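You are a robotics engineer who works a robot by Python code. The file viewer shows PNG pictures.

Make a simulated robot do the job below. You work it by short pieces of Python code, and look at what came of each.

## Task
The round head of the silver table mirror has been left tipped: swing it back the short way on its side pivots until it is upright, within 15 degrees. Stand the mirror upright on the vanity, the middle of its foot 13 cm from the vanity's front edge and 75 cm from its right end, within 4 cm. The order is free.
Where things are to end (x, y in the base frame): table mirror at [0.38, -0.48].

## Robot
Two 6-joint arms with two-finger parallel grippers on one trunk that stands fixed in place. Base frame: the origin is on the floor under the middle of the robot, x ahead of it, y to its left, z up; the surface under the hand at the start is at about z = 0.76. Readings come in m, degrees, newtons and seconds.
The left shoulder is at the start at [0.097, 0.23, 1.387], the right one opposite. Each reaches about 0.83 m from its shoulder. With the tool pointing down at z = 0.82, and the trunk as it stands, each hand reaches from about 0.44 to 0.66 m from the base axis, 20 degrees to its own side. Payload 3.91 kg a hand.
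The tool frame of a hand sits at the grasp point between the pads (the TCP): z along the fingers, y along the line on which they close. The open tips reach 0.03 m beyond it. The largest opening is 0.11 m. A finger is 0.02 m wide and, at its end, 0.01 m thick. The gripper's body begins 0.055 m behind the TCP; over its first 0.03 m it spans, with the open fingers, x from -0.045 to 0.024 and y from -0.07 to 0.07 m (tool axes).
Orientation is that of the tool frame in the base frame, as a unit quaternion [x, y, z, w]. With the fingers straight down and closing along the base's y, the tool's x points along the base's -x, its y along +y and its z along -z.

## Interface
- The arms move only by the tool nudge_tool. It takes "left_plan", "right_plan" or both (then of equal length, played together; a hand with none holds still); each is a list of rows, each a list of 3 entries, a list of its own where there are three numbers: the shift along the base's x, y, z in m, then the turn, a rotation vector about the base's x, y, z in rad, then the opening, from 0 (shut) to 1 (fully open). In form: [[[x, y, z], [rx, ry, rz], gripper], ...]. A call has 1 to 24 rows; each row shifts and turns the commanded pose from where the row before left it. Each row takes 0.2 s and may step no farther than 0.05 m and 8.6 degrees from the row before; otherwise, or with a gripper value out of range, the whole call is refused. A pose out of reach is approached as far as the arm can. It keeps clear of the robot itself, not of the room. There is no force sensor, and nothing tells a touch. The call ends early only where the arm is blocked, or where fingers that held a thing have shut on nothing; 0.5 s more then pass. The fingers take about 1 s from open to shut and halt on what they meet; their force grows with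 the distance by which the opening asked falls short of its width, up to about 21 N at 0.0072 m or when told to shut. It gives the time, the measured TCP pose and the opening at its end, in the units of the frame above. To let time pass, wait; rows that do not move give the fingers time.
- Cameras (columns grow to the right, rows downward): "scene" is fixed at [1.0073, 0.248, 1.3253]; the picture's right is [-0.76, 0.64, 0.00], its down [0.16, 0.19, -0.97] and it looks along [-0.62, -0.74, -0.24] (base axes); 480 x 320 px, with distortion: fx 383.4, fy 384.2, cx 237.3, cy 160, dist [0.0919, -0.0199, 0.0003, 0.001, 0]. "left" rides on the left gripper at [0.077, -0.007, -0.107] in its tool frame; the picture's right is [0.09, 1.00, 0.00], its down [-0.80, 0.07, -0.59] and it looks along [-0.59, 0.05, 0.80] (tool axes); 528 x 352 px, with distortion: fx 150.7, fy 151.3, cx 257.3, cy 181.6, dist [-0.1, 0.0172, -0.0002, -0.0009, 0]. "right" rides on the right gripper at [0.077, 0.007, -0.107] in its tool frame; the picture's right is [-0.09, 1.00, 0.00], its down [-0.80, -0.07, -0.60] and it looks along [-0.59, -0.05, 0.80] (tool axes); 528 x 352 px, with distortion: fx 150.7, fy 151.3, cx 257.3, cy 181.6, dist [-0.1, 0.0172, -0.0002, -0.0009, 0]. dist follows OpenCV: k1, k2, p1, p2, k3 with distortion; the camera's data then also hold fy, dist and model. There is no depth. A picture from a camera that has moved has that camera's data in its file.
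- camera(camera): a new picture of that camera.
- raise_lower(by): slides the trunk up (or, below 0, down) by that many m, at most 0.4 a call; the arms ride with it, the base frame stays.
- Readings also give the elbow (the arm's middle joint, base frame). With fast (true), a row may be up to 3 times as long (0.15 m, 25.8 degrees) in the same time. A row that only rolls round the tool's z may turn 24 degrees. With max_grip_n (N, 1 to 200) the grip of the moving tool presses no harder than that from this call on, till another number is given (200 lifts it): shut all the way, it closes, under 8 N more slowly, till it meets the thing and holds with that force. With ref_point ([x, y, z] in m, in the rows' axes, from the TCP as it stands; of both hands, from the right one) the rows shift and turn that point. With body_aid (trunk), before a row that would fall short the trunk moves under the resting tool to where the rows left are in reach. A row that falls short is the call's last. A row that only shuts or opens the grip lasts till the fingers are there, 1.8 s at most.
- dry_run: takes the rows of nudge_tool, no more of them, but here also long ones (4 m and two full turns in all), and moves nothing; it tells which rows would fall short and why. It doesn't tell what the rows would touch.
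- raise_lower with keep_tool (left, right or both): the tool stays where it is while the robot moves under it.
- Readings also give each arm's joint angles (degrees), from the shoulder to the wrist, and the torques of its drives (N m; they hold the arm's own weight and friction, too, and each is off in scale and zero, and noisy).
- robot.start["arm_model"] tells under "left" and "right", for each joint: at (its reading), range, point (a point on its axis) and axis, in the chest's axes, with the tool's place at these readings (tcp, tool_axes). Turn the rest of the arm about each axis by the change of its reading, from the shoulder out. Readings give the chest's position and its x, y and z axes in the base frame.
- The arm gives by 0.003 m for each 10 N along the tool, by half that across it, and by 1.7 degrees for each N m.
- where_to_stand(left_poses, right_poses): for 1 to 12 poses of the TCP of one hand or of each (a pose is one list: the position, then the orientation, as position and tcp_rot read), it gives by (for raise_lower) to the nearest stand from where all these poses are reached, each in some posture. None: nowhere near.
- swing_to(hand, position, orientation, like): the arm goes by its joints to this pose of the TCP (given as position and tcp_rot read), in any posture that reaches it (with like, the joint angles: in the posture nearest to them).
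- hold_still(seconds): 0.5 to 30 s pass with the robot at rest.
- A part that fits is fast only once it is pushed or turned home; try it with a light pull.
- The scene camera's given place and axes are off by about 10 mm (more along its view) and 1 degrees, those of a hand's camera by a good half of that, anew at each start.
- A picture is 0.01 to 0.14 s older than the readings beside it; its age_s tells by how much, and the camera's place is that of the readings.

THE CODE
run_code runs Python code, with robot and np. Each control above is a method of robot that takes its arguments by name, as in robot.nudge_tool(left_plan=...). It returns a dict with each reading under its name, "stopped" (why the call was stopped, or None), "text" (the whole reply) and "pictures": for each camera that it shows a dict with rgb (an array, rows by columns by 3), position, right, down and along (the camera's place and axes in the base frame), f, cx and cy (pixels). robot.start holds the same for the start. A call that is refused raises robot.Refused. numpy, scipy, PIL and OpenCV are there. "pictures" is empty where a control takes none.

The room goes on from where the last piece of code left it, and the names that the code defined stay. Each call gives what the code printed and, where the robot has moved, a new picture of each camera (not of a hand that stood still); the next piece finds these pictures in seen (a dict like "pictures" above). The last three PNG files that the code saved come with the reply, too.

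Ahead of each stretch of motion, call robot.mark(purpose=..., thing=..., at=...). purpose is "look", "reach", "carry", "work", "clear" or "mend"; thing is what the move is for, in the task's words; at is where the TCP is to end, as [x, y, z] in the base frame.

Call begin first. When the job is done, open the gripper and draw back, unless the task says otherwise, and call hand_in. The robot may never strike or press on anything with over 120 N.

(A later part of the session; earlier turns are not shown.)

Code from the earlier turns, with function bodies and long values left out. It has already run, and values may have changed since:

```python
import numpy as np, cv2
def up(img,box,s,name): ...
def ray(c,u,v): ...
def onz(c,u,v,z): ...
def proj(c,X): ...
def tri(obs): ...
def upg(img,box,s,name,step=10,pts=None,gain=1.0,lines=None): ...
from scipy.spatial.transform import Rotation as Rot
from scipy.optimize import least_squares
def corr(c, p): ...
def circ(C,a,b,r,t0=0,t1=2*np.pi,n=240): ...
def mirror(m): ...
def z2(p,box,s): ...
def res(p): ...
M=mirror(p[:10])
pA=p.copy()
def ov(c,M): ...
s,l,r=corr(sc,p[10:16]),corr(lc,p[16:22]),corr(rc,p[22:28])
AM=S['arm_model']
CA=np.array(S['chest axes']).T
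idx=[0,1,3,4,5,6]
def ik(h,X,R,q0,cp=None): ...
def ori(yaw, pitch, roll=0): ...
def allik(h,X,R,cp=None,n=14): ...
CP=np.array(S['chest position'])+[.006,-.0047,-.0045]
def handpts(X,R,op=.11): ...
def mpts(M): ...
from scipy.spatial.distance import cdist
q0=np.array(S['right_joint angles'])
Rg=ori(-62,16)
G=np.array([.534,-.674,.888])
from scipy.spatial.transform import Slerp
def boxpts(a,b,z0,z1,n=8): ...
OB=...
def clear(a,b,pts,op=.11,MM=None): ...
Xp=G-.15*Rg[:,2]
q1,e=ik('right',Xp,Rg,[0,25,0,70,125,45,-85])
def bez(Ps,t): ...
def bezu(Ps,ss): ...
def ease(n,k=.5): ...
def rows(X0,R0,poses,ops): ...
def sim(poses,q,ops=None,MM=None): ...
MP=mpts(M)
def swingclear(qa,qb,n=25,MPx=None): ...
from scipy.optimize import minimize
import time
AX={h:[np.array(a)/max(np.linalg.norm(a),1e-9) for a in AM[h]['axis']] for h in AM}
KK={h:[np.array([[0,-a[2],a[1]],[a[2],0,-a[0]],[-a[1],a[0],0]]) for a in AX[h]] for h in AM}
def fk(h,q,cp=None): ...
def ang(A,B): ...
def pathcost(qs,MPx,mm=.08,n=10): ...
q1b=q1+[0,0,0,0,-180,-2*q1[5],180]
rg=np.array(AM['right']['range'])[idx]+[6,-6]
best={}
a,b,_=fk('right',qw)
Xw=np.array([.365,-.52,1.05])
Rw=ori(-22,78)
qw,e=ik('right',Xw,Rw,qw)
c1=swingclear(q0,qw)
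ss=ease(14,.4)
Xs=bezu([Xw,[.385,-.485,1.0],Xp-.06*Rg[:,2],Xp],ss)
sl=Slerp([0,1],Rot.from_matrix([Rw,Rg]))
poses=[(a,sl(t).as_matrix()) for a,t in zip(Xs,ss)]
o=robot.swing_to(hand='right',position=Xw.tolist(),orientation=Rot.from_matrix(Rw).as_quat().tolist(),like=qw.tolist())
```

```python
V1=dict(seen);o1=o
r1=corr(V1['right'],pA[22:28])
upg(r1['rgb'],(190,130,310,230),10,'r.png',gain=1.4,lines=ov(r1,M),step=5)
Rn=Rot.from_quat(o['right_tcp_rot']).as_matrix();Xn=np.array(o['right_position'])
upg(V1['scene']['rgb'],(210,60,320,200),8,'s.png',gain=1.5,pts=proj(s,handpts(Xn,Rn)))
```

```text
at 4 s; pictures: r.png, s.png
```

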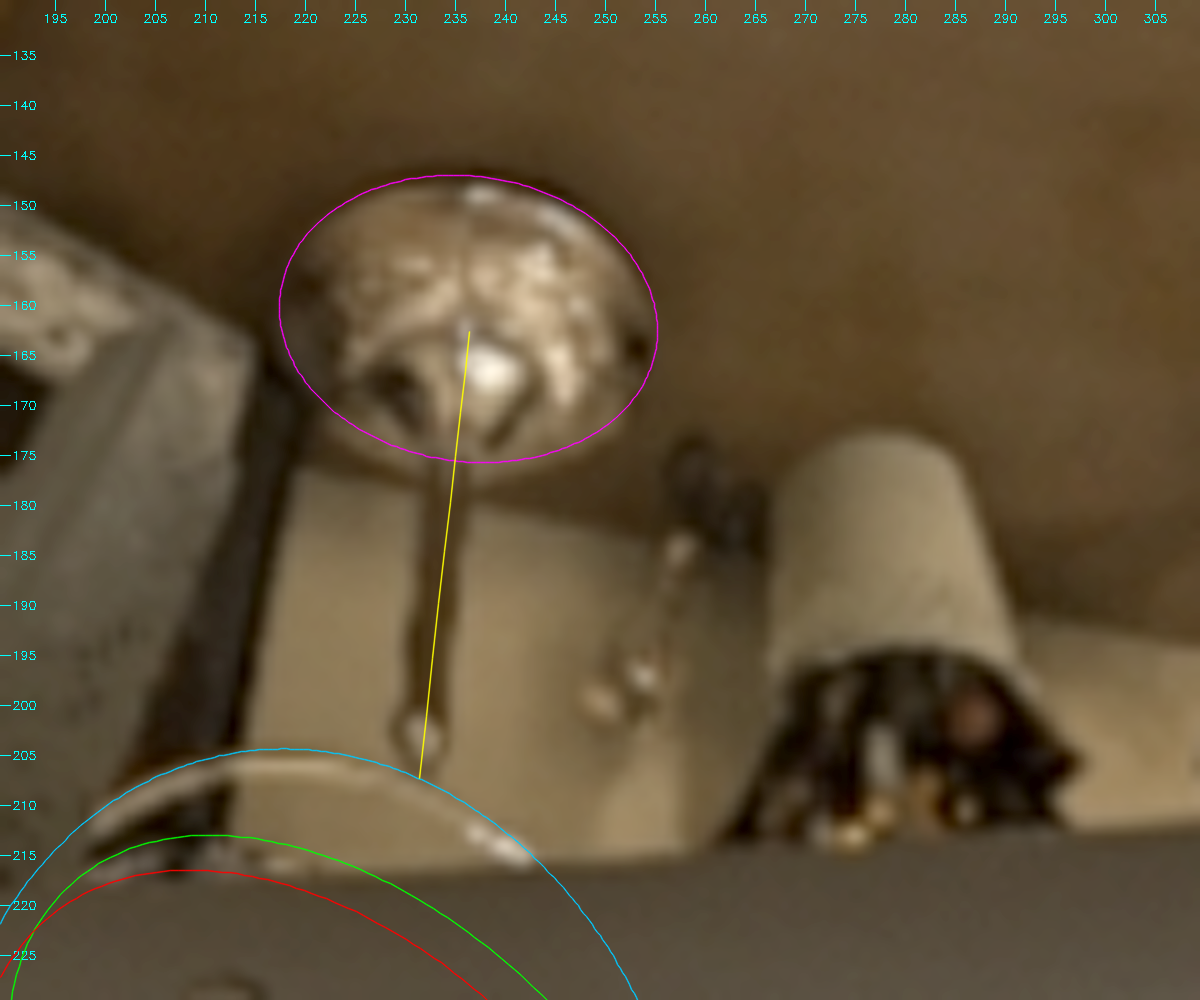

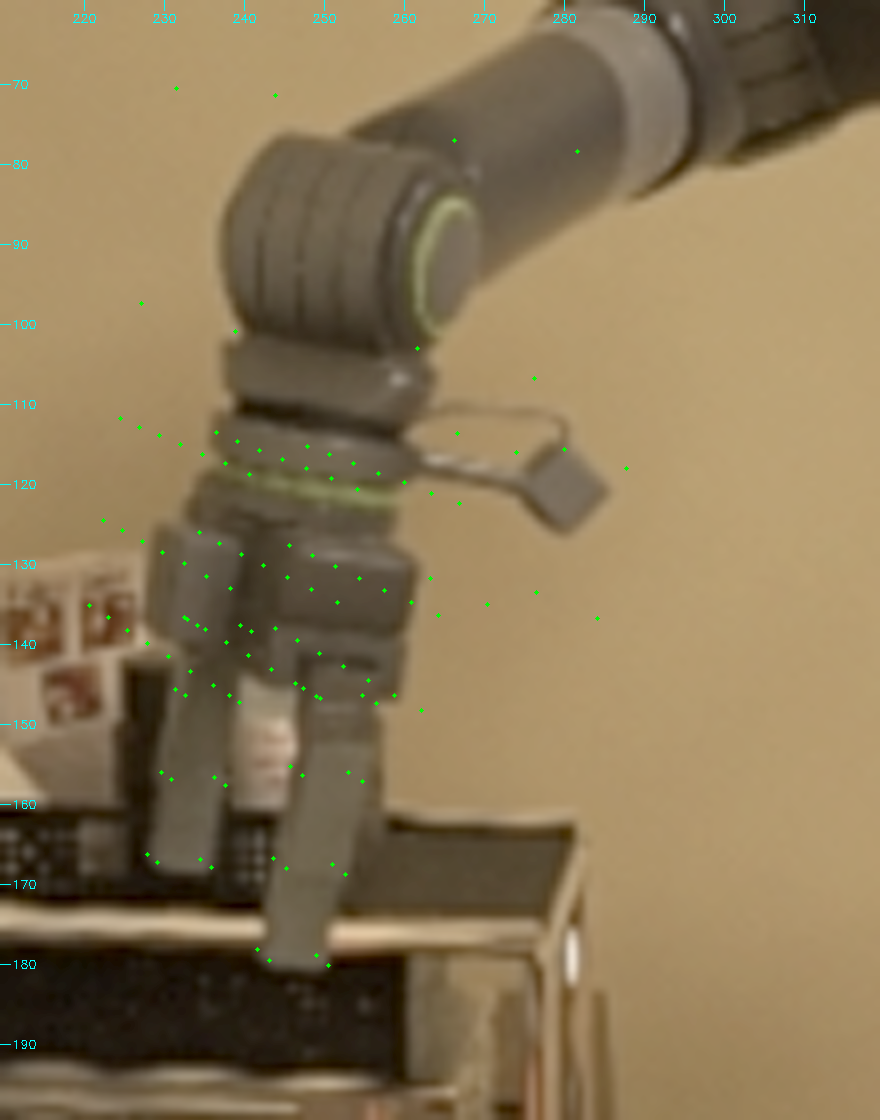

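```python
print(onz(r1,259,177,.765),onz(l,132.5,92,.765),onz(r,311,179,.765))
print(tri([(r1,250,199),(s,144.5,242)]),tri([(r1,253.5,197),(s,140,224)]))
print('cup',onz(r1,278,172.5,.762),tri([(r1,278,194.5),(l,141,103)]))
ops=np.interp(ss,[0,.2,.8,1],[1,1,.55,.55])
plan=rows(Xn,Rn,poses,ops);print(max(np.linalg.norm(r_[0]) for r_ in plan),np.degrees(max(np.linalg.norm(r_[1]) for r_ in plan)))
t=robot.dry_run(right_plan=plan)['text'];print(t)
if 'would fall short' not in t:
    o=robot.nudge_tool(right_plan=plan);print(o['text'])
```

```text
[ 0.6363 -0.6448  0.765 ] [ 0.6196 -0.6475  0.765 ] [ 0.7496 -0.5019  0.765 ]
(array([ 0.602 , -0.6556,  0.8622]), [0.0145, 0.0145]) (array([ 0.5971, -0.6505,  0.891 ]), [0.0122, 0.0122])
cup [ 0.6502 -0.5762  0.762 ] (array([ 0.6538, -0.5798,  0.843 ]), [0.0118, 0.0118])
0.015317086969861997 6.209201951349696
every row is in reach
clock: 6.9
left_position: [0.6202, -0.1075, 1.3548]
left_tcp_rot: [0.0, 1.0, 0.002, -0.003]
left_opening: 0.1101
left_joint angles: [103.6, -12.6, 0.0, 22.1, 21.1, -116.1, 37.3]
left_joint torques: [18.83, 8.83, -0.57, 4.45, 0.26, 0.03, -0.02]
left_elbow: [0.3978, 0.0572, 1.438]
right_position: [0.4657, -0.5474, 0.9284]
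right_tcp_rot: [0.413, 0.682, -0.311, 0.517]
right_opening: 0.0612
right_joint angles: [-1.2, 21.4, 0.0, 83.3, -54.7, -58.7, 89.6]
right_joint torques: [5.59, 4.95, 0.6, 7.91, -1.05, 0.17, -0.07]
right_elbow: [0.0953, -0.3622, 1.0377]
right joints allow a turn about the tool's z of: [80.0, -260.0]
trunk travel left (down, up): [-0.861, 0.079]
chest position: [0.0053, -0.0027, 1.3656]
chest axes: [[1.0, 0.0, -0.0042], [0.0, 1.0, 0.0022], [0.0042, -0.0022, 1.0]]
at 7 s; pictures: scene, right
```

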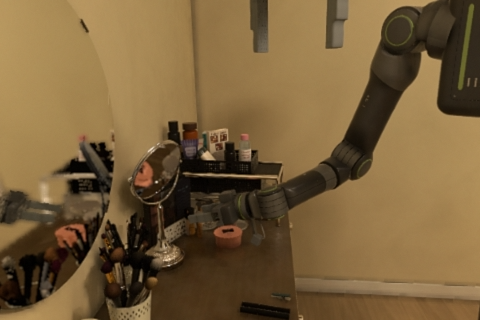

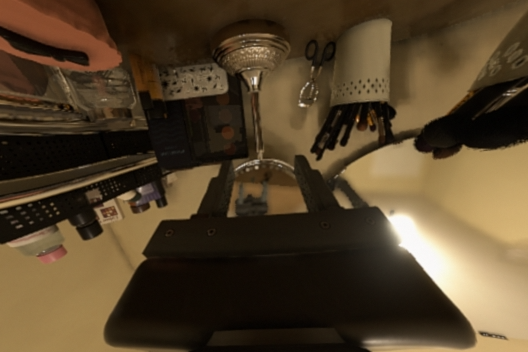

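```python
V2=dict(seen);o2=o
r2=corr(V2['right'],pA[22:28])
upg(r2['rgb'],(190,5,350,225),6,'r.png',gain=1.4,lines=ov(r2,M),step=10,pts=proj(r2,[[.534,-.674,z] for z in np.arange(.76,.95,.02)]))
upg(r2['rgb'],(215,70,315,200),10,'r2.png',gain=1.4,step=5)
```

```text
at 7 s; pictures: r.png, r2.png
```

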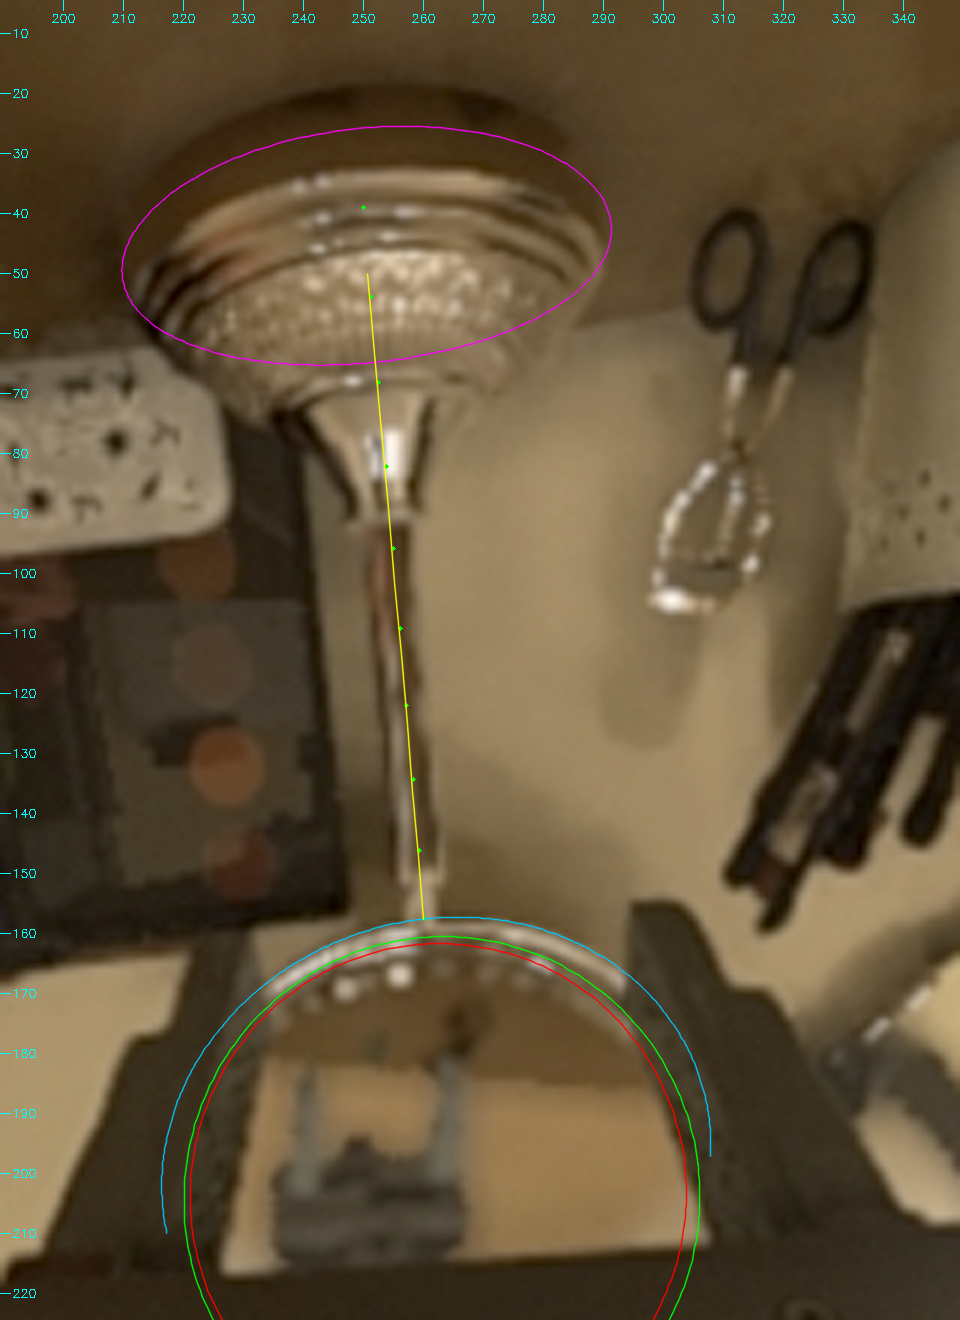

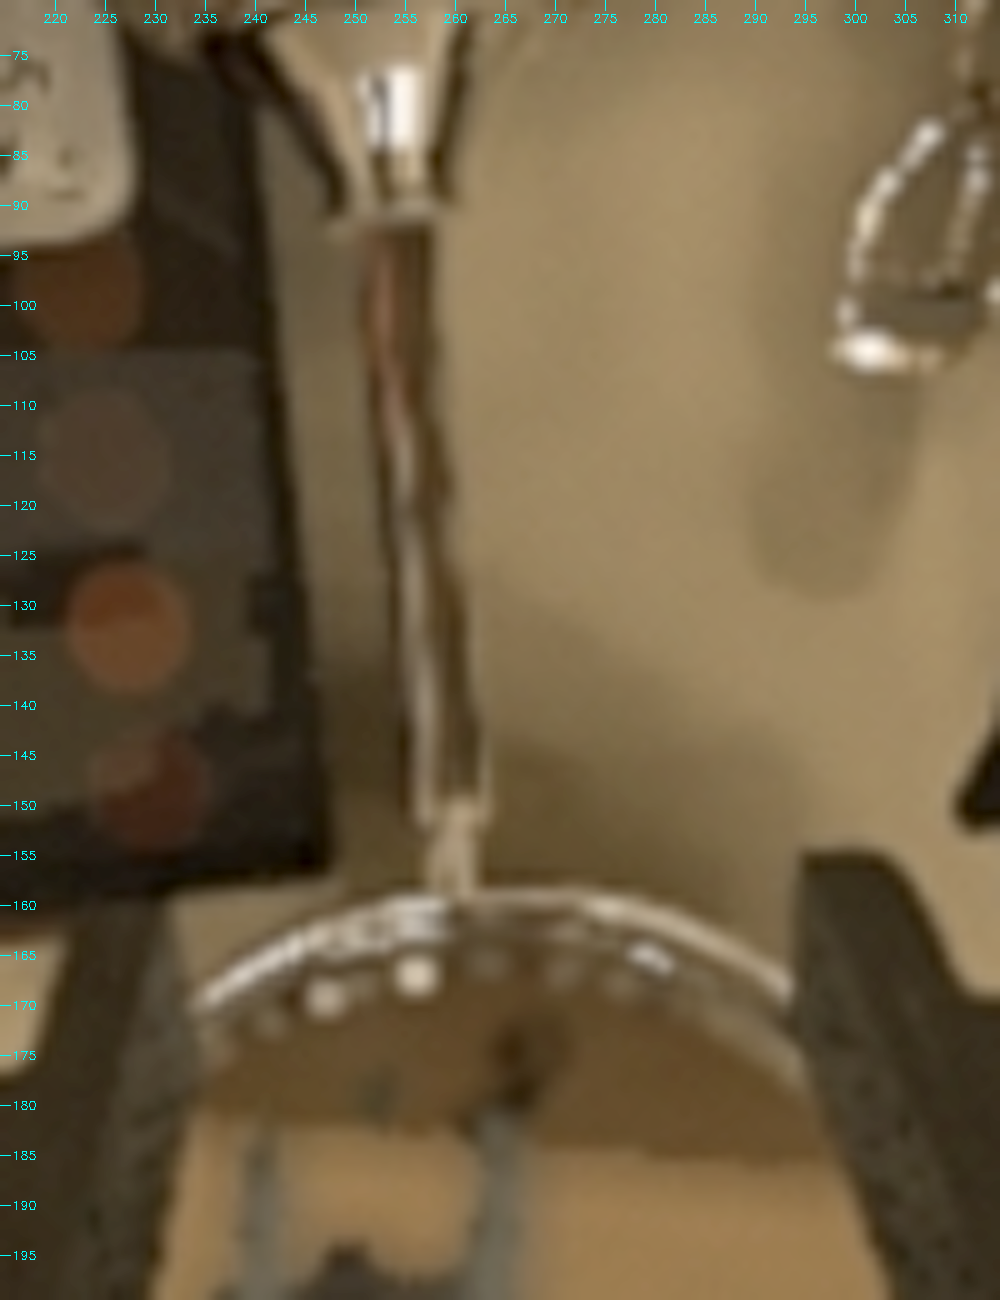

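```python
T1=tri([(r1,231.3,208.5),(r2,259.7,159.3),(s,159.5,201.5)]);T2=tri([(r1,231.5,203.5),(r2,259.4,151),(s,159.8,207)]);print(T1,T2)
stem=(T1[0][:2]+T2[0][:2])/2;assert np.linalg.norm(stem-[.534,-.674])<.008
G=np.r_[stem,.899]-.003*Rg[:,2]
def cur(o): return np.array(o['right_position']),Rot.from_quat(o['right_tcp_rot']).as_matrix()
Xc,Rc=poses[-1]
ss=ease(8,.8);poses=[(Xc+(G-Xc)*t,Rg) for t in ss]
sim(poses[-1:],o['right_joint angles'],[.5])
plan=rows(Xc,Rc,poses+[poses[-1]],[.55]*4+[.5,.45,.4,.35]+[0])
t=robot.dry_run(right_plan=plan)['text'];print(t)
robot.mark(purpose='reach',thing='table mirror',at=G.tolist())
if 'would fall short' not in t:
    o=robot.nudge_tool(right_plan=plan);print(o['text'])
```

```text
(array([ 0.5326, -0.6733,  0.9423]), [0.0016, 0.0006, 0.002]) (array([ 0.5331, -0.6737,  0.9271]), [0.0022, 0.001, 0.0029])
0 [ 0.531 -0.671  0.9  ] [ 16.  31.   0.  45. -59. -41. 107.] 0.0 {'mir': 0.034, 'wall': 0.048, 'ob': 0.041, 'arm': 0.143, 'zmin': 0.827}
every row is in reach
clock: 9.8
left_position: [0.62, -0.108, 1.355]
left_tcp_rot: [0.0, 1.0, 0.002, -0.003]
left_opening: 0.1101
left_joint angles: [103.5, -12.6, 0.0, 22.4, 21.0, -116.3, 37.4]
left_joint torques: [19.32, 9.43, -0.53, 3.85, 0.27, 0.15, -0.05]
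left_elbow: [0.3963, 0.0537, 1.4372]
right_position: [0.5295, -0.6717, 0.8991]
right_tcp_rot: [0.413, 0.683, -0.313, 0.515]
right_opening: 0.0146
right_joint angles: [16.8, 30.7, 0.0, 43.9, -60.3, -40.7, 108.1]
right_joint torques: [11.11, 9.01, 0.19, 6.33, -0.89, -0.05, 0.13]
right_elbow: [0.2005, -0.4063, 1.0854]
right joints allow a turn about the tool's z of: [60.0, -280.0]
trunk travel left (down, up): [-0.861, 0.079]
chest position: [0.0053, -0.003, 1.3652]
chest axes: [[1.0, -0.0002, -0.0042], [0.0003, 1.0, 0.0028], [0.0042, -0.0028, 1.0]]
at 10 s; pictures: scene, right
```

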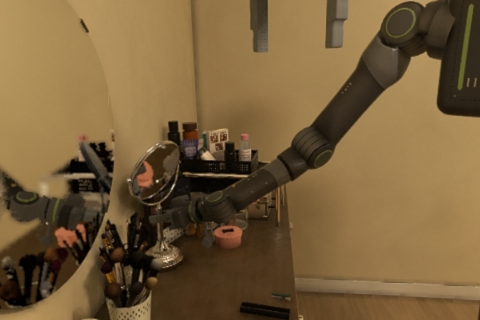

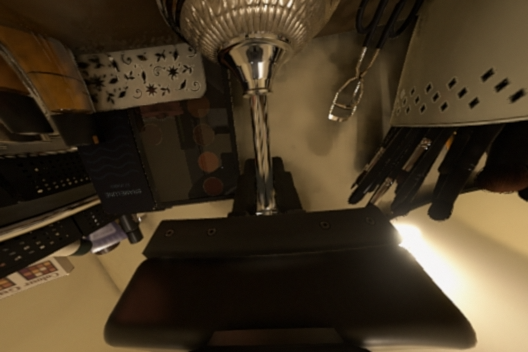

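```python
V3=dict(seen);o3=o
goal=np.array([.384,-.48]);Gt=G+np.r_[goal-stem,0]
mid=(G+Gt)/2
ctrl=[G,G+[0,0,.045],G+[-.005,.02,.04],mid+[.015,.012,.035],Gt+[.015,-.012,.04],Gt+[0,0,.045],Gt]
ssC=ease(20,.85);XC=bezu(ctrl,ssC);posesC=[(a,Rg) for a in XC]
print(np.array(XC))
planC=rows(G,Rg,posesC,[0]*20)
t=robot.dry_run(right_plan=planC)['text'];print(t)
robot.mark(purpose='carry',thing='table mirror',at=Gt.tolist())
if 'would fall short' not in t:
    o=robot.nudge_tool(right_plan=planC[:5]);print(o['text'])
```

```text
[[ 0.5315 -0.6709  0.9038]
 [ 0.5312 -0.6702  0.911 ]
 [ 0.5299 -0.6671  0.9205]
 [ 0.5256 -0.6586  0.9287]
 [ 0.5186 -0.6463  0.9333]
 [ 0.5098 -0.6322  0.9356]
 [ 0.4997 -0.617   0.9369]
 [ 0.4886 -0.6012  0.9375]
 [ 0.4767 -0.585   0.9379]
 [ 0.4642 -0.5687  0.938 ]
 [ 0.4515 -0.5527  0.9379]
 [ 0.4386 -0.5373  0.9376]
 [ 0.426  -0.5226  0.9369]
 [ 0.4138 -0.509   0.9357]
 [ 0.4025 -0.4969  0.9333]
 [ 0.3925 -0.4868  0.9288]
 [ 0.3857 -0.4802  0.9205]
 [ 0.3832 -0.4779  0.911 ]
 [ 0.3827 -0.4775  0.9038]
 [ 0.3826 -0.4775  0.8998]]
every row is in reach
clock: 11.8
left_position: [0.6191, -0.1085, 1.3551]
left_tcp_rot: [-0.001, 1.0, 0.003, -0.003]
left_opening: 0.1101
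left_joint angles: [103.3, -12.5, 0.0, 22.9, 21.0, -116.6, 37.4]
left_joint torques: [18.93, 8.87, -0.56, 4.06, 0.24, 0.13, -0.05]
left_elbow: [0.3927, 0.0534, 1.4351]
right_position: [0.5182, -0.6476, 0.9339]
right_tcp_rot: [0.413, 0.683, -0.312, 0.515]
right_opening: 0.0146
right_joint angles: [9.6, 31.3, 0.0, 63.1, -49.0, -49.0, 94.8]
right_joint torques: [11.67, 14.03, 0.66, 9.67, -2.18, -0.2, 0.04]
right_elbow: [0.1599, -0.4148, 1.0755]
right joints allow a turn about the tool's z of: [70.0, -260.0]
trunk travel left (down, up): [-0.861, 0.079]
chest position: [0.0067, -0.0045, 1.3656]
chest axes: [[1.0, 0.0, -0.0051], [0.0, 1.0, 0.0037], [0.0051, -0.0037, 1.0]]
at 12 s; pictures: scene, right
```

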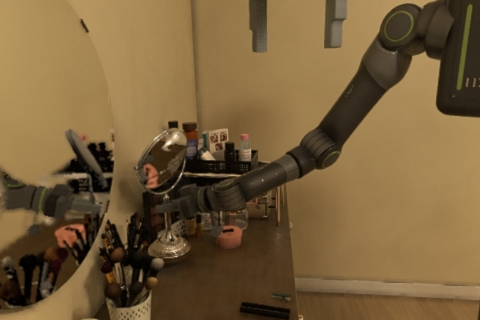

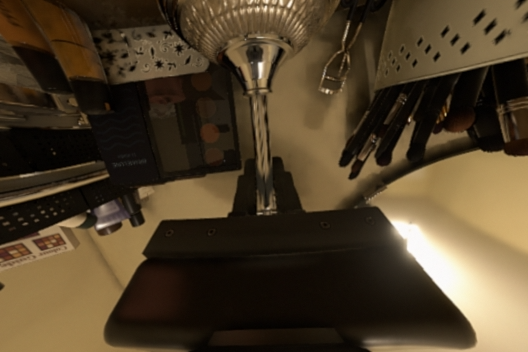

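```python
pl=[list(map(lambda v: list(v) if isinstance(v,list) else v,r_)) for r_ in planC[5:]]
pl.append([[0,0,-.0015],[0,0,0],0.])
Xc=Gt+[0,0,-.0015]
o=robot.nudge_tool(right_plan=pl);print(o['text'])
```

```text
clock: 15.2
left_position: [0.6191, -0.1063, 1.3546]
left_tcp_rot: [0.0, 1.0, 0.003, -0.003]
left_opening: 0.1101
left_joint angles: [103.6, -12.6, 0.0, 22.0, 21.1, -116.1, 37.3]
left_joint torques: [18.87, 9.06, -0.42, 4.09, 0.26, 0.18, -0.05]
left_elbow: [0.3961, 0.053, 1.4344]
right_position: [0.3828, -0.4772, 0.8987]
right_tcp_rot: [0.413, 0.683, -0.312, 0.515]
right_opening: 0.0146
right_joint angles: [-13.6, 10.0, 0.0, 92.5, -67.8, -57.9, 93.0]
right_joint torques: [4.8, 4.84, 0.27, 11.43, -2.08, 0.01, -0.09]
right_elbow: [0.0151, -0.2959, 1.0243]
right joints allow a turn about the tool's z of: [80.0, -260.0]
trunk travel left (down, up): [-0.861, 0.079]
chest position: [0.0051, -0.0023, 1.3659]
chest axes: [[1.0, 0.0, -0.0041], [0.0, 1.0, 0.0026], [0.0041, -0.0026, 1.0]]
at 15 s; pictures: scene, right
```

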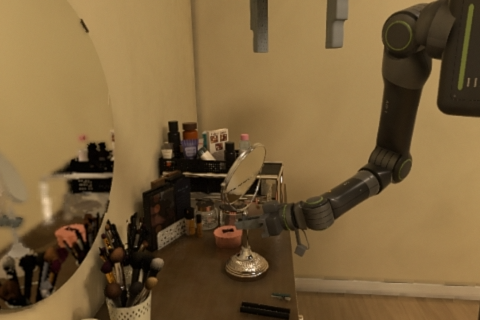

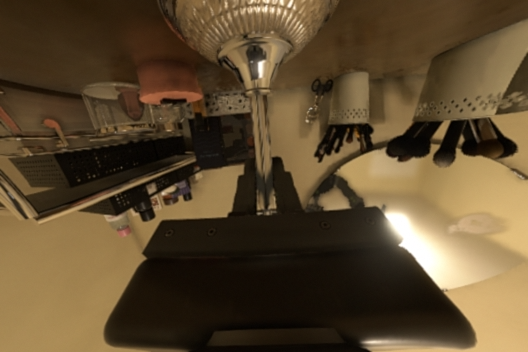

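```python
V4=dict(seen);o4=o
def avg(cam,n=5):
    cs=[robot.camera(camera=cam)['pictures'][cam] for i in range(n)]
    c=dict(cs[-1]);c['rgb']=np.mean([x['rgb'].astype(float) for x in cs],0).astype(np.uint8);return c
s4raw,l4raw=avg('scene'),avg('left')
s4,l4=corr(s4raw,pA[10:16]),corr(l4raw,pA[16:22])
m4=pA[:10].copy();m4[:2]=goal;m4[2]+=.002;M4=mirror(m4)
upg(s4['rgb'],(205,130,285,290),7,'s.png',gain=1.4,lines=ov(s4,M4),step=5)
upg(s4['rgb'],(210,135,280,220),14,'s2.png',gain=1.4,step=5)
upg(l4['rgb'],(0,0,220,100),6,'l.png',gain=1.4,lines=ov(l4,M4)[3:4])
```

```text
at 15 s; pictures: s.png, s2.png, l.png
```

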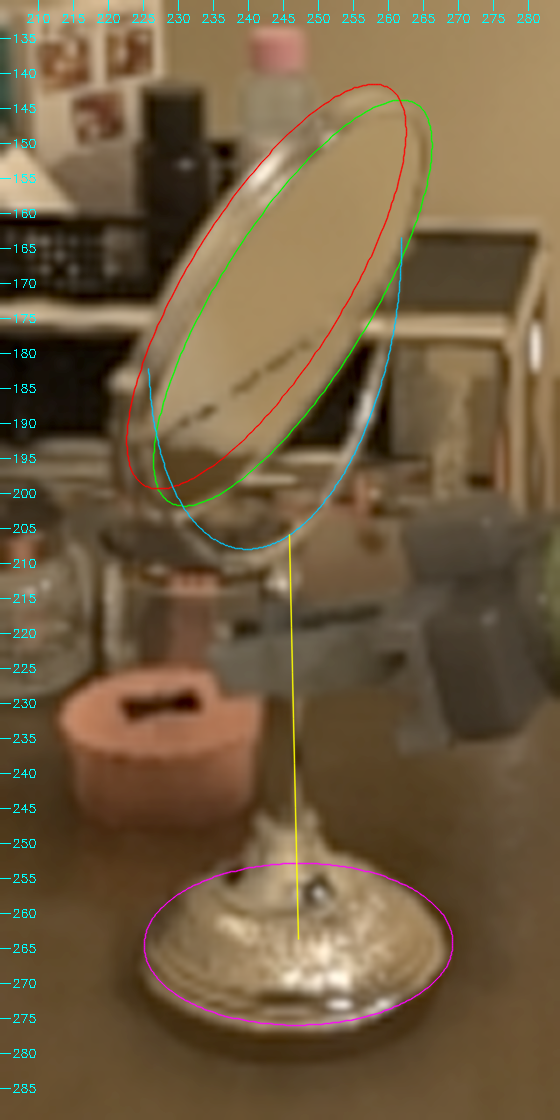

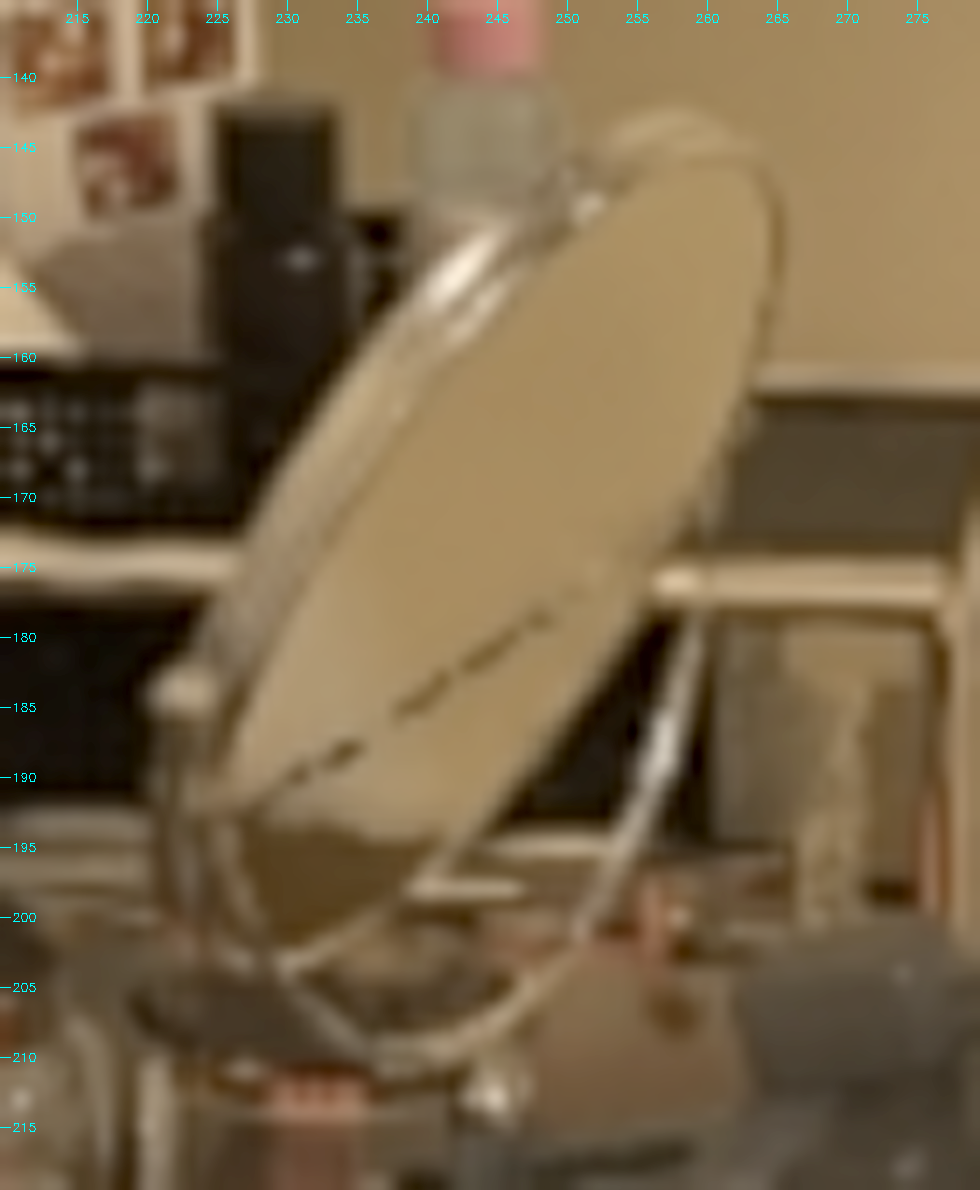

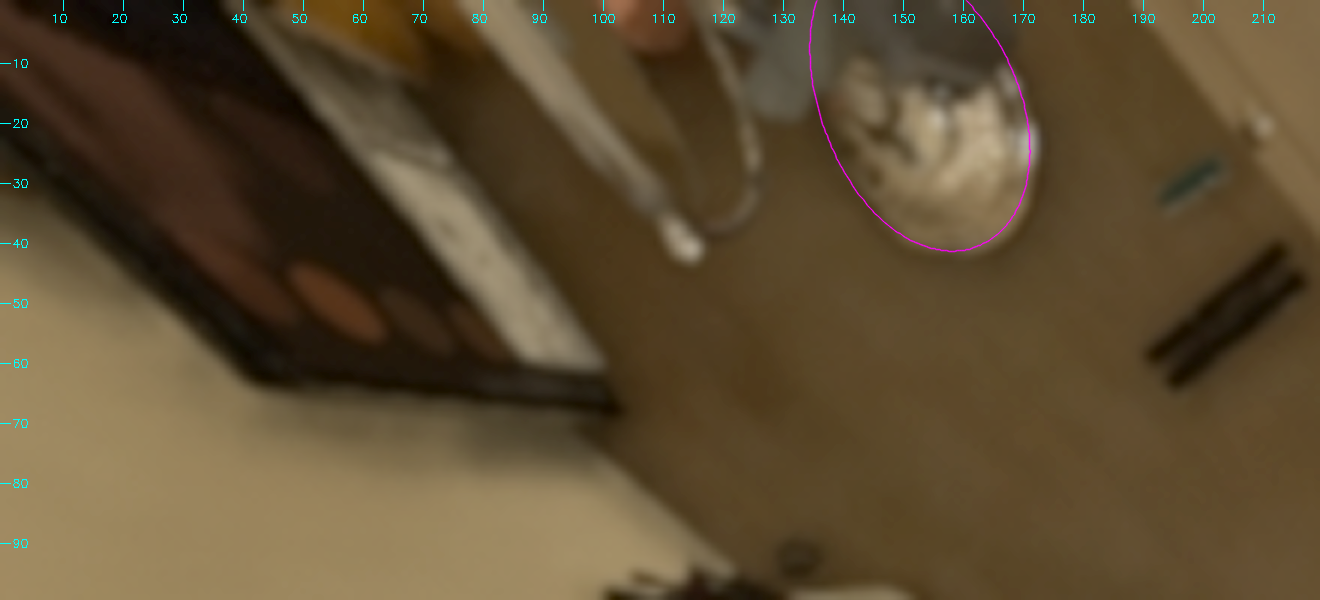

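```python
f4=z2([(700,160),(760,175),(778,250),(745,400),(640,600),(520,770),(430,885),(350,945),(285,965),(232,880),(228,770),(290,590),(400,400),(490,295),(590,205)],(210,135),14)
y4=z2([(190,860),(290,985),(385,1060),(470,1040),(530,990),(590,905),(660,750),(695,630)],(210,135),14)
def res4(x):
    m=pA[:10].copy();m[:5]=x[:5];m[5]=x[5];m[7]=x[6];Mx=mirror(m)
    return np.r_[cd(s4,Mx['front'],f4),cd(s4,Mx['yoke'],y4),proj(s4,Mx['k1'])[0]-[222.5,184],(proj(l4,Mx['k1'])[0]-[113.5,40])*.4,(x[:2]-goal)/.002,(x[5]-.0854)/.002]
def cd(c,curve,pts):
    q=proj(c,curve);out=[]
    A=q[:-1];D=q[1:]-A;L=(D**2).sum(1)+1e-12
    for p in np.array(pts,float):
        t=np.clip(((p-A)*D).sum(1)/L,0,1);e=p-(A+t[:,None]*D);d=np.linalg.norm(e,axis=1);i=d.argmin()
        out.append(d[i]*np.sign(D[i,0]*e[i,1]-D[i,1]*e[i,0]))
    return np.array(out)
F=least_squares(res4,np.r_[m4[:6],.1],x_scale=.01);print(F.x,np.degrees(F.x[3:5]),np.std(F.fun))
m4[:6]=F.x[:6];m4[2]=(F.x[2]+1.035)/2;M4=mirror(m4)
def pinch(Mx,phi,rad,sy=1):
    z=-Mx['up']*np.cos(np.radians(phi))+Mx['a']*np.sin(np.radians(phi));y=sy*Mx['n'];return Mx['C']-rad*z,np.array([np.cross(y,z),y,z]).T
mu=m4.copy();mu[4]=0;Mu=mirror(mu)
for phi in (0,20,35):
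  for sy in (1,-1):
    for nm,Mx,rad in (('pre',M4,.14),('on',M4,.093),('up',Mu,.093),('off',Mu,.17)):
        X,R=pinch(Mx,phi,rad,sy);print(phi,sy,nm,X.round(3),[q.tolist() for q in allik('right',X,R,n=10) if q[5]<0])
```

```text
[ 0.3874 -0.4823  1.0308  0.3191  0.4011  0.0848  0.0977] [18.2851 22.9825] 0.71053709546985
0 1 pre [ 0.37  -0.43   1.162] []
0 1 on [ 0.376 -0.448  1.119] []
0 1 up [ 0.387 -0.482  1.126] [[3.0, 76.0, 0.0, 113.0, 78.0, -98.0, 5.0]]
0 1 off [ 0.387 -0.482  1.203] [[-23.0, 125.0, 0.0, 112.0, 116.0, -56.0, -3.0], [7.0, 89.0, 0.0, 114.0, 92.0, -96.0, 7.0]]
0 -1 pre [ 0.37  -0.43   1.162] []
0 -1 on [ 0.376 -0.448  1.119] []
0 -1 up [ 0.387 -0.482  1.126] [[-45.0, 138.0, 0.0, 110.0, 125.0, -32.0, 171.0]]
0 -1 off [ 0.387 -0.482  1.203] []
20 1 pre [ 0.326 -0.449  1.154] []
20 1 on [ 0.346 -0.46   1.113] []
20 1 up [ 0.357 -0.492  1.12 ] []
20 1 off [ 0.332 -0.5    1.193] []
20 -1 pre [ 0.326 -0.449  1.154] []
20 -1 on [ 0.346 -0.46   1.113] []
20 -1 up [ 0.357 -0.492  1.12 ] []
20 -1 off [ 0.332 -0.5    1.193] []
35 1 pre [ 0.297 -0.465  1.139] []
35 1 on [ 0.327 -0.471  1.103] []
35 1 up [ 0.337 -0.499  1.109] []
35 1 off [ 0.295 -0.513  1.172] []
35 -1 pre [ 0.297 -0.465  1.139] []
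35 -1 on [ 0.327 -0.471  1.103] []
35 -1 up [ 0.337 -0.499  1.109] []
35 -1 off [ 0.295 -0.513  1.172] []
at 15 s; pictures: none, as the robot has not moved
```

```python
def bestik(X,R,cp=None):
    c=[ik('right',X,R,q,cp) for q in ([5,60,0,120,60,-100,0],[10,40,0,120,30,-110,-20],[5,60,0,120,60,-100,160],[5,60,0,120,60,-100,-160])]
    q,e=min(c,key=lambda v:v[1]);return q.round(0).tolist(),round(e,3)
for dz in (0,.07):
 for phi in (0,-15,-30,-45):
    for nm,Mx,rad in (('pre',M4,.13),('on',M4,.093),('up',Mu,.093)):
        X,R=pinch(Mx,phi,rad,1);print(dz,phi,nm,X.round(3),bestik(X,R,CP+[0,0,dz]))
ps=[]
for Mx,rad in ((M4,.14),(M4,.093),(Mu,.093),(Mu,.16)):
    X,R=pinch(Mx,0,rad,1);ps.append(X.tolist()+Rot.from_matrix(R).as_quat().tolist())
print(robot.where_to_stand(right_poses=ps)['text'])
```

```text
0 0 pre [ 0.371 -0.434  1.153] ([6.0, 68.0, 0.0, 135.0, 57.0, -115.0, 19.0], np.float64(0.016))
0 0 on [ 0.376 -0.448  1.119] ([3.0, 62.0, 0.0, 131.0, 47.0, -115.0, 11.0], np.float64(0.011))
0 0 up [ 0.387 -0.482  1.126] ([3.0, 76.0, 0.0, 113.0, 78.0, -98.0, 5.0], np.float64(0.0))
0 -15 pre [ 0.404 -0.425  1.149] ([9.0, 68.0, 0.0, 127.0, 61.0, -115.0, 15.0], np.float64(0.068))
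0 -15 on [ 0.399 -0.441  1.116] ([6.0, 62.0, 0.0, 124.0, 52.0, -115.0, 10.0], np.float64(0.059))
0 -15 up [ 0.41  -0.475  1.123] ([12.0, 65.0, 0.0, 108.0, 72.0, -115.0, 2.0], np.float64(0.032))
0 -30 pre [ 0.435 -0.42   1.137] ([10.0, 65.0, 0.0, 120.0, 61.0, -115.0, 12.0], np.float64(0.121))
0 -30 on [ 0.422 -0.438  1.107] ([7.0, 61.0, 0.0, 118.0, 53.0, -115.0, 7.0], np.float64(0.109))
0 -30 up [ 0.432 -0.468  1.113] ([12.0, 64.0, 0.0, 105.0, 70.0, -115.0, 0.0], np.float64(0.087))
0 -45 pre [ 0.463 -0.419  1.118] ([21.0, 7.0, 0.0, 98.0, -66.0, -115.0, -57.0], np.float64(0.134))
0 -45 on [ 0.442 -0.437  1.093] ([17.0, 10.0, 0.0, 98.0, -59.0, -115.0, -52.0], np.float64(0.129))
0 -45 up [ 0.45  -0.462  1.099] ([12.0, 60.0, 0.0, 101.0, 66.0, -115.0, -3.0], np.float64(0.14))
0.07 0 pre [ 0.371 -0.434  1.153] ([0.0, 53.0, 0.0, 131.0, 36.0, -115.0, 6.0], np.float64(0.014))
0.07 0 on [ 0.376 -0.448  1.119] ([-0.0, 45.0, 0.0, 126.0, 26.0, -115.0, -2.0], np.float64(0.002))
0.07 0 up [ 0.387 -0.482  1.126] ([1.0, 64.0, 0.0, 110.0, 65.0, -99.0, -0.0], np.float64(0.0))
0.07 -15 pre [ 0.404 -0.425  1.149] ([4.0, 51.0, 0.0, 122.0, 39.0, -115.0, 3.0], np.float64(0.064))
0.07 -15 on [ 0.399 -0.441  1.116] ([3.0, 44.0, 0.0, 118.0, 26.0, -115.0, -5.0], np.float64(0.05))
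0.07 -15 up [ 0.41  -0.475  1.123] ([10.0, 54.0, 0.0, 102.0, 57.0, -115.0, -5.0], np.float64(0.025))
0.07 -30 pre [ 0.435 -0.42   1.137] ([13.0, 11.0, 0.0, 105.0, -42.0, -115.0, -40.0], np.float64(0.1))
0.07 -30 on [ 0.422 -0.438  1.107] ([11.0, 19.0, 0.0, 102.0, -26.0, -115.0, -31.0], np.float64(0.086))
0.07 -30 up [ 0.432 -0.468  1.113] ([12.0, 50.0, 0.0, 96.0, 52.0, -115.0, -10.0], np.float64(0.078))
0.07 -45 pre [ 0.463 -0.419  1.118] ([23.0, 12.0, 0.0, 83.0, -45.0, -115.0, -38.0], np.float64(0.11))
0.07 -45 on [ 0.442 -0.437  1.093] ([20.0, 15.0, 0.0, 81.0, -38.0, -115.0, -34.0], np.float64(0.101))
0.07 -45 up [ 0.45  -0.462  1.099] ([60.0, 28.0, 0.0, 2.0, -5.0, -115.0, -37.0], np.float64(0.067))
by: -0.1
at 15 s; pictures: scene
```

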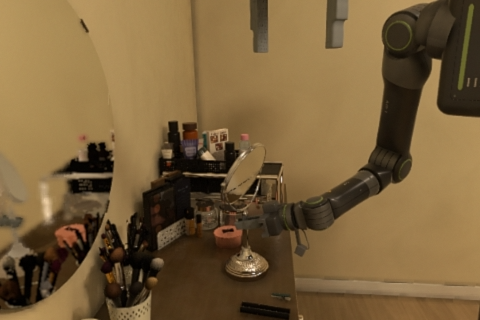

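```python
def bestik(X,R,cp=None):
    c=[ik('right',X,R,q,cp) for q in ([0,60,0,125,50,-100,10],)]
    q,e=min(c,key=lambda v:v[1]);return q.round(0).astype(int).tolist(),float(round(e,3))
for dz in (0,.07):
 for phi in (5,8,11,15,20,30,45):
    print(dz,phi,[bestik(*pinch(Mx,phi,rad,1),CP+[0,0,dz]) for Mx,rad in ((M4,.135),(M4,.093),(Mu,.093),(Mu,.15))])
print('pinch at the very top, tool leaning')
def pinch2(Mx,phi,th,back=0,rad=.093):
    X=pinch(Mx,th,rad)[0];R=pinch(Mx,phi,rad)[1];return X-back*R[:,2],R
for th in (0,-10):
 for phi in (5,8,11,15,20):
    print(th,phi,[bestik(*pinch2(Mx,phi,th,b_)) for Mx,b_ in ((M4,.042),(M4,0),(Mu,0),(Mu,.06))])
```

```text
0 5 [([5, 69, 0, 139, 55, -114, 21], 0.0), ([0, 64, 0, 134, 46, -111, 13], 0.0), ([-6, 86, 0, 116, 83, -81, 6], 0.0), ([-13, 107, 0, 115, 100, -67, 4], 0.007)]
0 8 [([-1, 78, 0, 140, 57, -103, 25], 0.0), ([-4, 69, 0, 135, 48, -102, 17], 0.0), ([-15, 95, 0, 117, 88, -67, 6], 0.0), ([-14, 107, 0, 116, 100, -66, 4], 0.019)]
0 11 [([-10, 90, 0, 142, 57, -87, 31], 0.0), ([-9, 75, 0, 137, 48, -93, 20], 0.0), ([-26, 107, 0, 117, 93, -49, 5], 0.005), ([-15, 107, 0, 116, 99, -64, 4], 0.031)]
0 15 [([-24, 107, 0, 143, 51, -67, 45], 0.007), ([-18, 85, 0, 138, 47, -79, 27], 0.0), ([-28, 107, 0, 117, 92, -45, 6], 0.016), ([-17, 107, 0, 116, 98, -62, 4], 0.047)]
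0 20 [([-29, 108, 0, 144, 42, -64, 50], 0.021), ([-36, 107, 0, 138, 35, -54, 50], 0.001), ([-31, 107, 0, 117, 90, -39, 6], 0.03), ([-19, 107, 0, 116, 97, -57, 5], 0.065)]
0 30 [([-46, 108, 0, 144, 12, -58, 68], 0.043), ([-48, 107, 0, 139, 9, -50, 67], 0.018), ([-41, 107, 0, 117, 80, -21, 12], 0.052), ([-28, 107, 0, 117, 91, -44, 6], 0.099)]
0 45 [([-66, 98, 0, 139, -37, -53, 90], 0.047), ([-66, 106, 0, 133, -40, -46, 102], 0.02), ([-66, 107, 0, 114, 89, 27, -8], 0.047), ([-66, 99, 0, 114, -99, -31, 172], 0.095)]
0.07 5 [([-2, 54, 0, 135, 36, -114, 8], 0.0), ([-5, 50, 0, 129, 29, -107, 2], 0.0), ([-6, 70, 0, 112, 69, -87, 1], 0.0), ([-8, 85, 0, 116, 82, -80, 5], 0.0)]
0.07 8 [([-6, 59, 0, 136, 38, -106, 12], 0.0), ([-8, 53, 0, 130, 31, -102, 4], 0.0), ([-10, 74, 0, 113, 71, -79, 2], 0.0), ([-18, 95, 0, 117, 86, -64, 6], 0.0)]
0.07 11 [([-11, 64, 0, 138, 39, -98, 15], 0.0), ([-12, 56, 0, 131, 32, -95, 7], 0.0), ([-15, 77, 0, 114, 73, -71, 2], 0.0), ([-30, 107, 0, 117, 91, -46, 6], 0.006)]
0.07 15 [([-18, 71, 0, 139, 38, -86, 21], 0.0), ([-17, 60, 0, 132, 32, -86, 10], 0.0), ([-21, 83, 0, 115, 74, -59, 3], 0.0), ([-32, 107, 0, 117, 90, -42, 6], 0.02)]
0.07 20 [([-29, 81, 0, 140, 33, -70, 30], 0.0), ([-24, 66, 0, 133, 31, -74, 15], 0.0), ([-30, 89, 0, 116, 76, -43, 4], 0.0), ([-36, 107, 0, 117, 87, -35, 7], 0.035)]
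0.07 30 [([-58, 107, 0, 138, -5, -46, 77], 0.0), ([-37, 73, 0, 132, 21, -51, 25], 0.0), ([-49, 101, 0, 116, 66, -12, 17], 0.0), ([-51, 107, 0, 116, 64, -10, 24], 0.055)]
0.07 45 [([-65, 92, 0, 130, -43, -34, 93], 0.0), ([-48, 73, 0, 125, -8, -25, 46], 0.0), ([-53, 89, 0, 113, 56, 3, 14], 0.0), ([-66, 98, 0, 112, 73, 23, 0], 0.037)]
pinch at the very top, tool leaning
0 5 [([6, 68, 0, 138, 55, -115, 19], 0.003), ([3, 61, 0, 133, 44, -113, 12], 0.0), ([-3, 82, 0, 115, 81, -86, 6], 0.0), ([-12, 107, 0, 115, 100, -67, 4], 0.002)]
0 8 [([4, 71, 0, 139, 55, -110, 21], 0.0), ([0, 64, 0, 134, 46, -107, 14], 0.0), ([-7, 87, 0, 116, 83, -77, 6], 0.0), ([-13, 107, 0, 115, 100, -65, 4], 0.011)]
0 11 [([-1, 77, 0, 140, 55, -100, 24], 0.0), ([-3, 68, 0, 135, 46, -101, 16], 0.0), ([-13, 92, 0, 116, 86, -67, 6], 0.0), ([-13, 107, 0, 115, 100, -63, 4], 0.02)]
0 15 [([-9, 87, 0, 141, 55, -85, 30], 0.0), ([-7, 73, 0, 136, 46, -91, 19], 0.0), ([-26, 107, 0, 117, 93, -44, 6], 0.001), ([-15, 107, 0, 116, 99, -61, 4], 0.032)]
0 20 [([-24, 107, 0, 142, 47, -62, 46], 0.003), ([-14, 79, 0, 137, 44, -79, 23], 0.0), ([-28, 107, 0, 117, 91, -39, 6], 0.01), ([-16, 107, 0, 116, 98, -57, 5], 0.046)]
-10 5 [([8, 66, 0, 136, 53, -115, 17], 0.009), ([5, 57, 0, 131, 42, -115, 8], 0.003), ([3, 76, 0, 113, 77, -93, 5], 0.0), ([3, 89, 0, 114, 90, -88, 7], 0.0)]
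-10 8 [([8, 65, 0, 137, 51, -115, 17], 0.001), ([4, 59, 0, 132, 42, -112, 9], 0.0), ([-1, 79, 0, 114, 79, -86, 5], 0.0), ([-8, 101, 0, 115, 96, -70, 5], 0.0)]
-10 11 [([4, 69, 0, 138, 52, -108, 19], 0.0), ([1, 62, 0, 133, 43, -106, 11], 0.0), ([-4, 83, 0, 115, 81, -78, 6], 0.0), ([-13, 107, 0, 115, 99, -61, 4], 0.008)]
-10 15 [([-1, 76, 0, 140, 53, -97, 23], 0.0), ([-3, 66, 0, 134, 44, -97, 14], 0.0), ([-10, 89, 0, 116, 83, -67, 6], 0.0), ([-14, 107, 0, 116, 99, -58, 5], 0.019)]
-10 20 [([-11, 88, 0, 141, 51, -79, 30], 0.0), ([-8, 72, 0, 135, 43, -86, 18], 0.0), ([-21, 99, 0, 117, 87, -48, 7], 0.0), ([-16, 107, 0, 116, 98, -54, 5], 0.034)]
at 15 s; pictures: none, as the robot has not moved
```

```python
CP0=CP.copy();CPh=CP0+[0,0,.07]
def handfine(op):
    L=[]
    for sy in (-1,1):
        for z in np.arange(.03,-.056,-.012):
            w=.01 if z>0 else .016
            for x in (-w,w): L.append([x,sy*(op/2+.013),z]);L.append([x,sy*op/2,z])
    for y in np.linspace(-.07,.07,9):
        for x in (-.045,-.022,0,.024):
            for z in (-.055,-.075,-.1):L.append([x,y,z])
    for y in (-.02,.03):
        for x in (.065,.105):
            for z in (-.095,-.135):L.append([x,y,z])
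    for t in np.linspace(0,6.28,9)[:-1]:
        for z in (-.13,-.16,-.19,-.22):L.append([.042*np.cos(t),.042*np.sin(t),z])
    return np.array(L)
def mfine(Mx):
    return np.vstack([Mx['yoke'][::6],np.linspace(Mx['st'],Mx['fc'],20),Mx['foot'][::10]+[0,0,.015],[Mx['k1'],Mx['k2']]]+[circ(Mx['C'],Mx['a'],Mx['up'],rr,n=int(rr*700)+2) for rr in (.015,.03,.045,.06,.075,.086)])
HF=handfine(.055);MF=mfine(M4)
def camclear(a,b,pts):
    c=a+b@[.085,.007,-.118];return cdist([c],np.linspace(pts[4],pts[5],15)).min()-.047
def sim2(poses,q,cp,MFx=None,HFx=None):
    MFx=MF if MFx is None else MFx;HFx=HF if HFx is None else HFx
    for i,(a,b) in enumerate(poses):
        q,e=ik('right',a,b,q,cp);pts=fk('right',q,cp)[2];H=a+HFx@b.T;arm=np.linspace(pts[3],pts[5],8)
        print(i,a.round(3),q.round(0),round(e,4),'mir %.3f ob %.3f arm %.3f cam %.3f'%(cdist(H,MFx).min()-.007,cdist(H,OB).min(),cdist(arm,OB).min()-.06,camclear(a,b,pts)))
    return q
Xb=Gt-.075*Rg[:,2]+[.004,0,.012]
qb=sim2([(Gt+(Xb-Gt)*t,Rg) for t in (0,.5,1)],o['right_joint angles'],CP0)
Xb2=Xb+[0,0,.07]
Xpre,Rpre=pinch2(M4,15,3,back=.04)
qpre,e=ik('right',Xpre,Rpre,[0,60,0,125,50,-100,10],CPh);print(qpre,e)
sl=Slerp([0,1],Rot.from_matrix([Rg,Rpre]))
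def arc(x,ss):
    Xs=bezu([Xb2,Xb2+x[:3]*.1,Xpre+x[3:6]*.1,Xpre],ss)
    return [(a,Rot.from_rotvec(4*t*(1-t)*x[6:9]*.5).as_matrix()@sl(t).as_matrix()) for a,t in zip(Xs,ss)]
x0=np.array([.4,.15,.6,.5,.5,0,0,0,0])
sim2(arc(x0,np.linspace(0,1,14)),qb,CPh)
```

```text
0 [ 0.383 -0.477  0.9  ] [-14.  10.   0.  93. -67. -58.  92.] 0.0 mir 0.019 ob 0.125 arm 0.253 cam 0.065
1 [ 0.368 -0.446  0.916] [-17.   5.   0. 100. -70. -58.  88.] 0.0 mir 0.020 ob 0.158 arm 0.285 cam 0.065
2 [ 0.353 -0.414  0.932] [-20.  -2.   0. 105. -75. -57.  85.] 0.0 mir 0.034 ob 0.191 arm 0.319 cam 0.065
[-12.041   64.1679   0.     137.5197  37.3582 -93.0042  15.0853] 2.473632950828395e-10
0 [ 0.353 -0.414  1.002] [-20.  -2.   0. 105. -75. -57.  85.] 0.0 mir 0.039 ob 0.239 arm 0.325 cam 0.065
1 [ 0.36  -0.411  1.015] [-21.  -1.   0. 110. -68. -55.  73.] 0.0 mir 0.032 ob 0.251 arm 0.323 cam 0.065
2 [ 0.367 -0.408  1.027] [-21.   0.   0. 114. -60. -56.  60.] 0.0 mir 0.025 ob 0.264 arm 0.320 cam 0.065
3 [ 0.373 -0.406  1.04 ] [-20.   2.   0. 118. -51. -58.  49.] 0.0 mir 0.018 ob 0.268 arm 0.316 cam 0.065
4 [ 0.378 -0.404  1.054] [-20.   4.   0. 122. -43. -62.  38.] 0.0 mir 0.011 ob 0.273 arm 0.310 cam 0.063
5 [ 0.382 -0.402  1.067] [-18.   7.   0. 126. -35. -67.  28.] 0.0 mir 0.005 ob 0.280 arm 0.300 cam 0.058
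6 [ 0.386 -0.402  1.082] [-17.  11.   0. 129. -28. -74.  21.] 0.0 mir -0.002 ob 0.289 arm 0.284 cam 0.051
7 [ 0.388 -0.401  1.096] [-15.  16.   0. 132. -20. -81.  15.] 0.0 mir -0.004 ob 0.294 arm 0.261 cam 0.042
8 [ 0.389 -0.403  1.11 ] [-12.  22.   0. 135. -12. -88.  12.] 0.0 mir -0.005 ob 0.293 arm 0.231 cam 0.031
9 [ 0.388 -0.405  1.125] [-10.  29.   0. 137.  -3. -95.  11.] 0.0 mir -0.002 ob 0.293 arm 0.200 cam 0.022
10 [ 0.384 -0.41   1.137] [ -9.  37.   0. 138.   7. -99.  12.] 0.0 mir 0.003 ob 0.293 arm 0.179 cam 0.016
11 [ 0.376 -0.418  1.147] [  -8.   46.    0.  139.   18. -100.   14.] 0.0 mir 0.013 ob 0.293 arm 0.179 cam 0.016
12 [ 0.367 -0.428  1.153] [-10.  56.   0. 139.  29. -98.  15.] 0.0 mir 0.020 ob 0.290 arm 0.201 cam 0.020
13 [ 0.357 -0.438  1.154] [-12.  64.   0. 138.  37. -93.  15.] 0.0 mir 0.025 ob 0.287 arm 0.230 cam 0.027
at 15 s; pictures: none, as the robot has not moved
```

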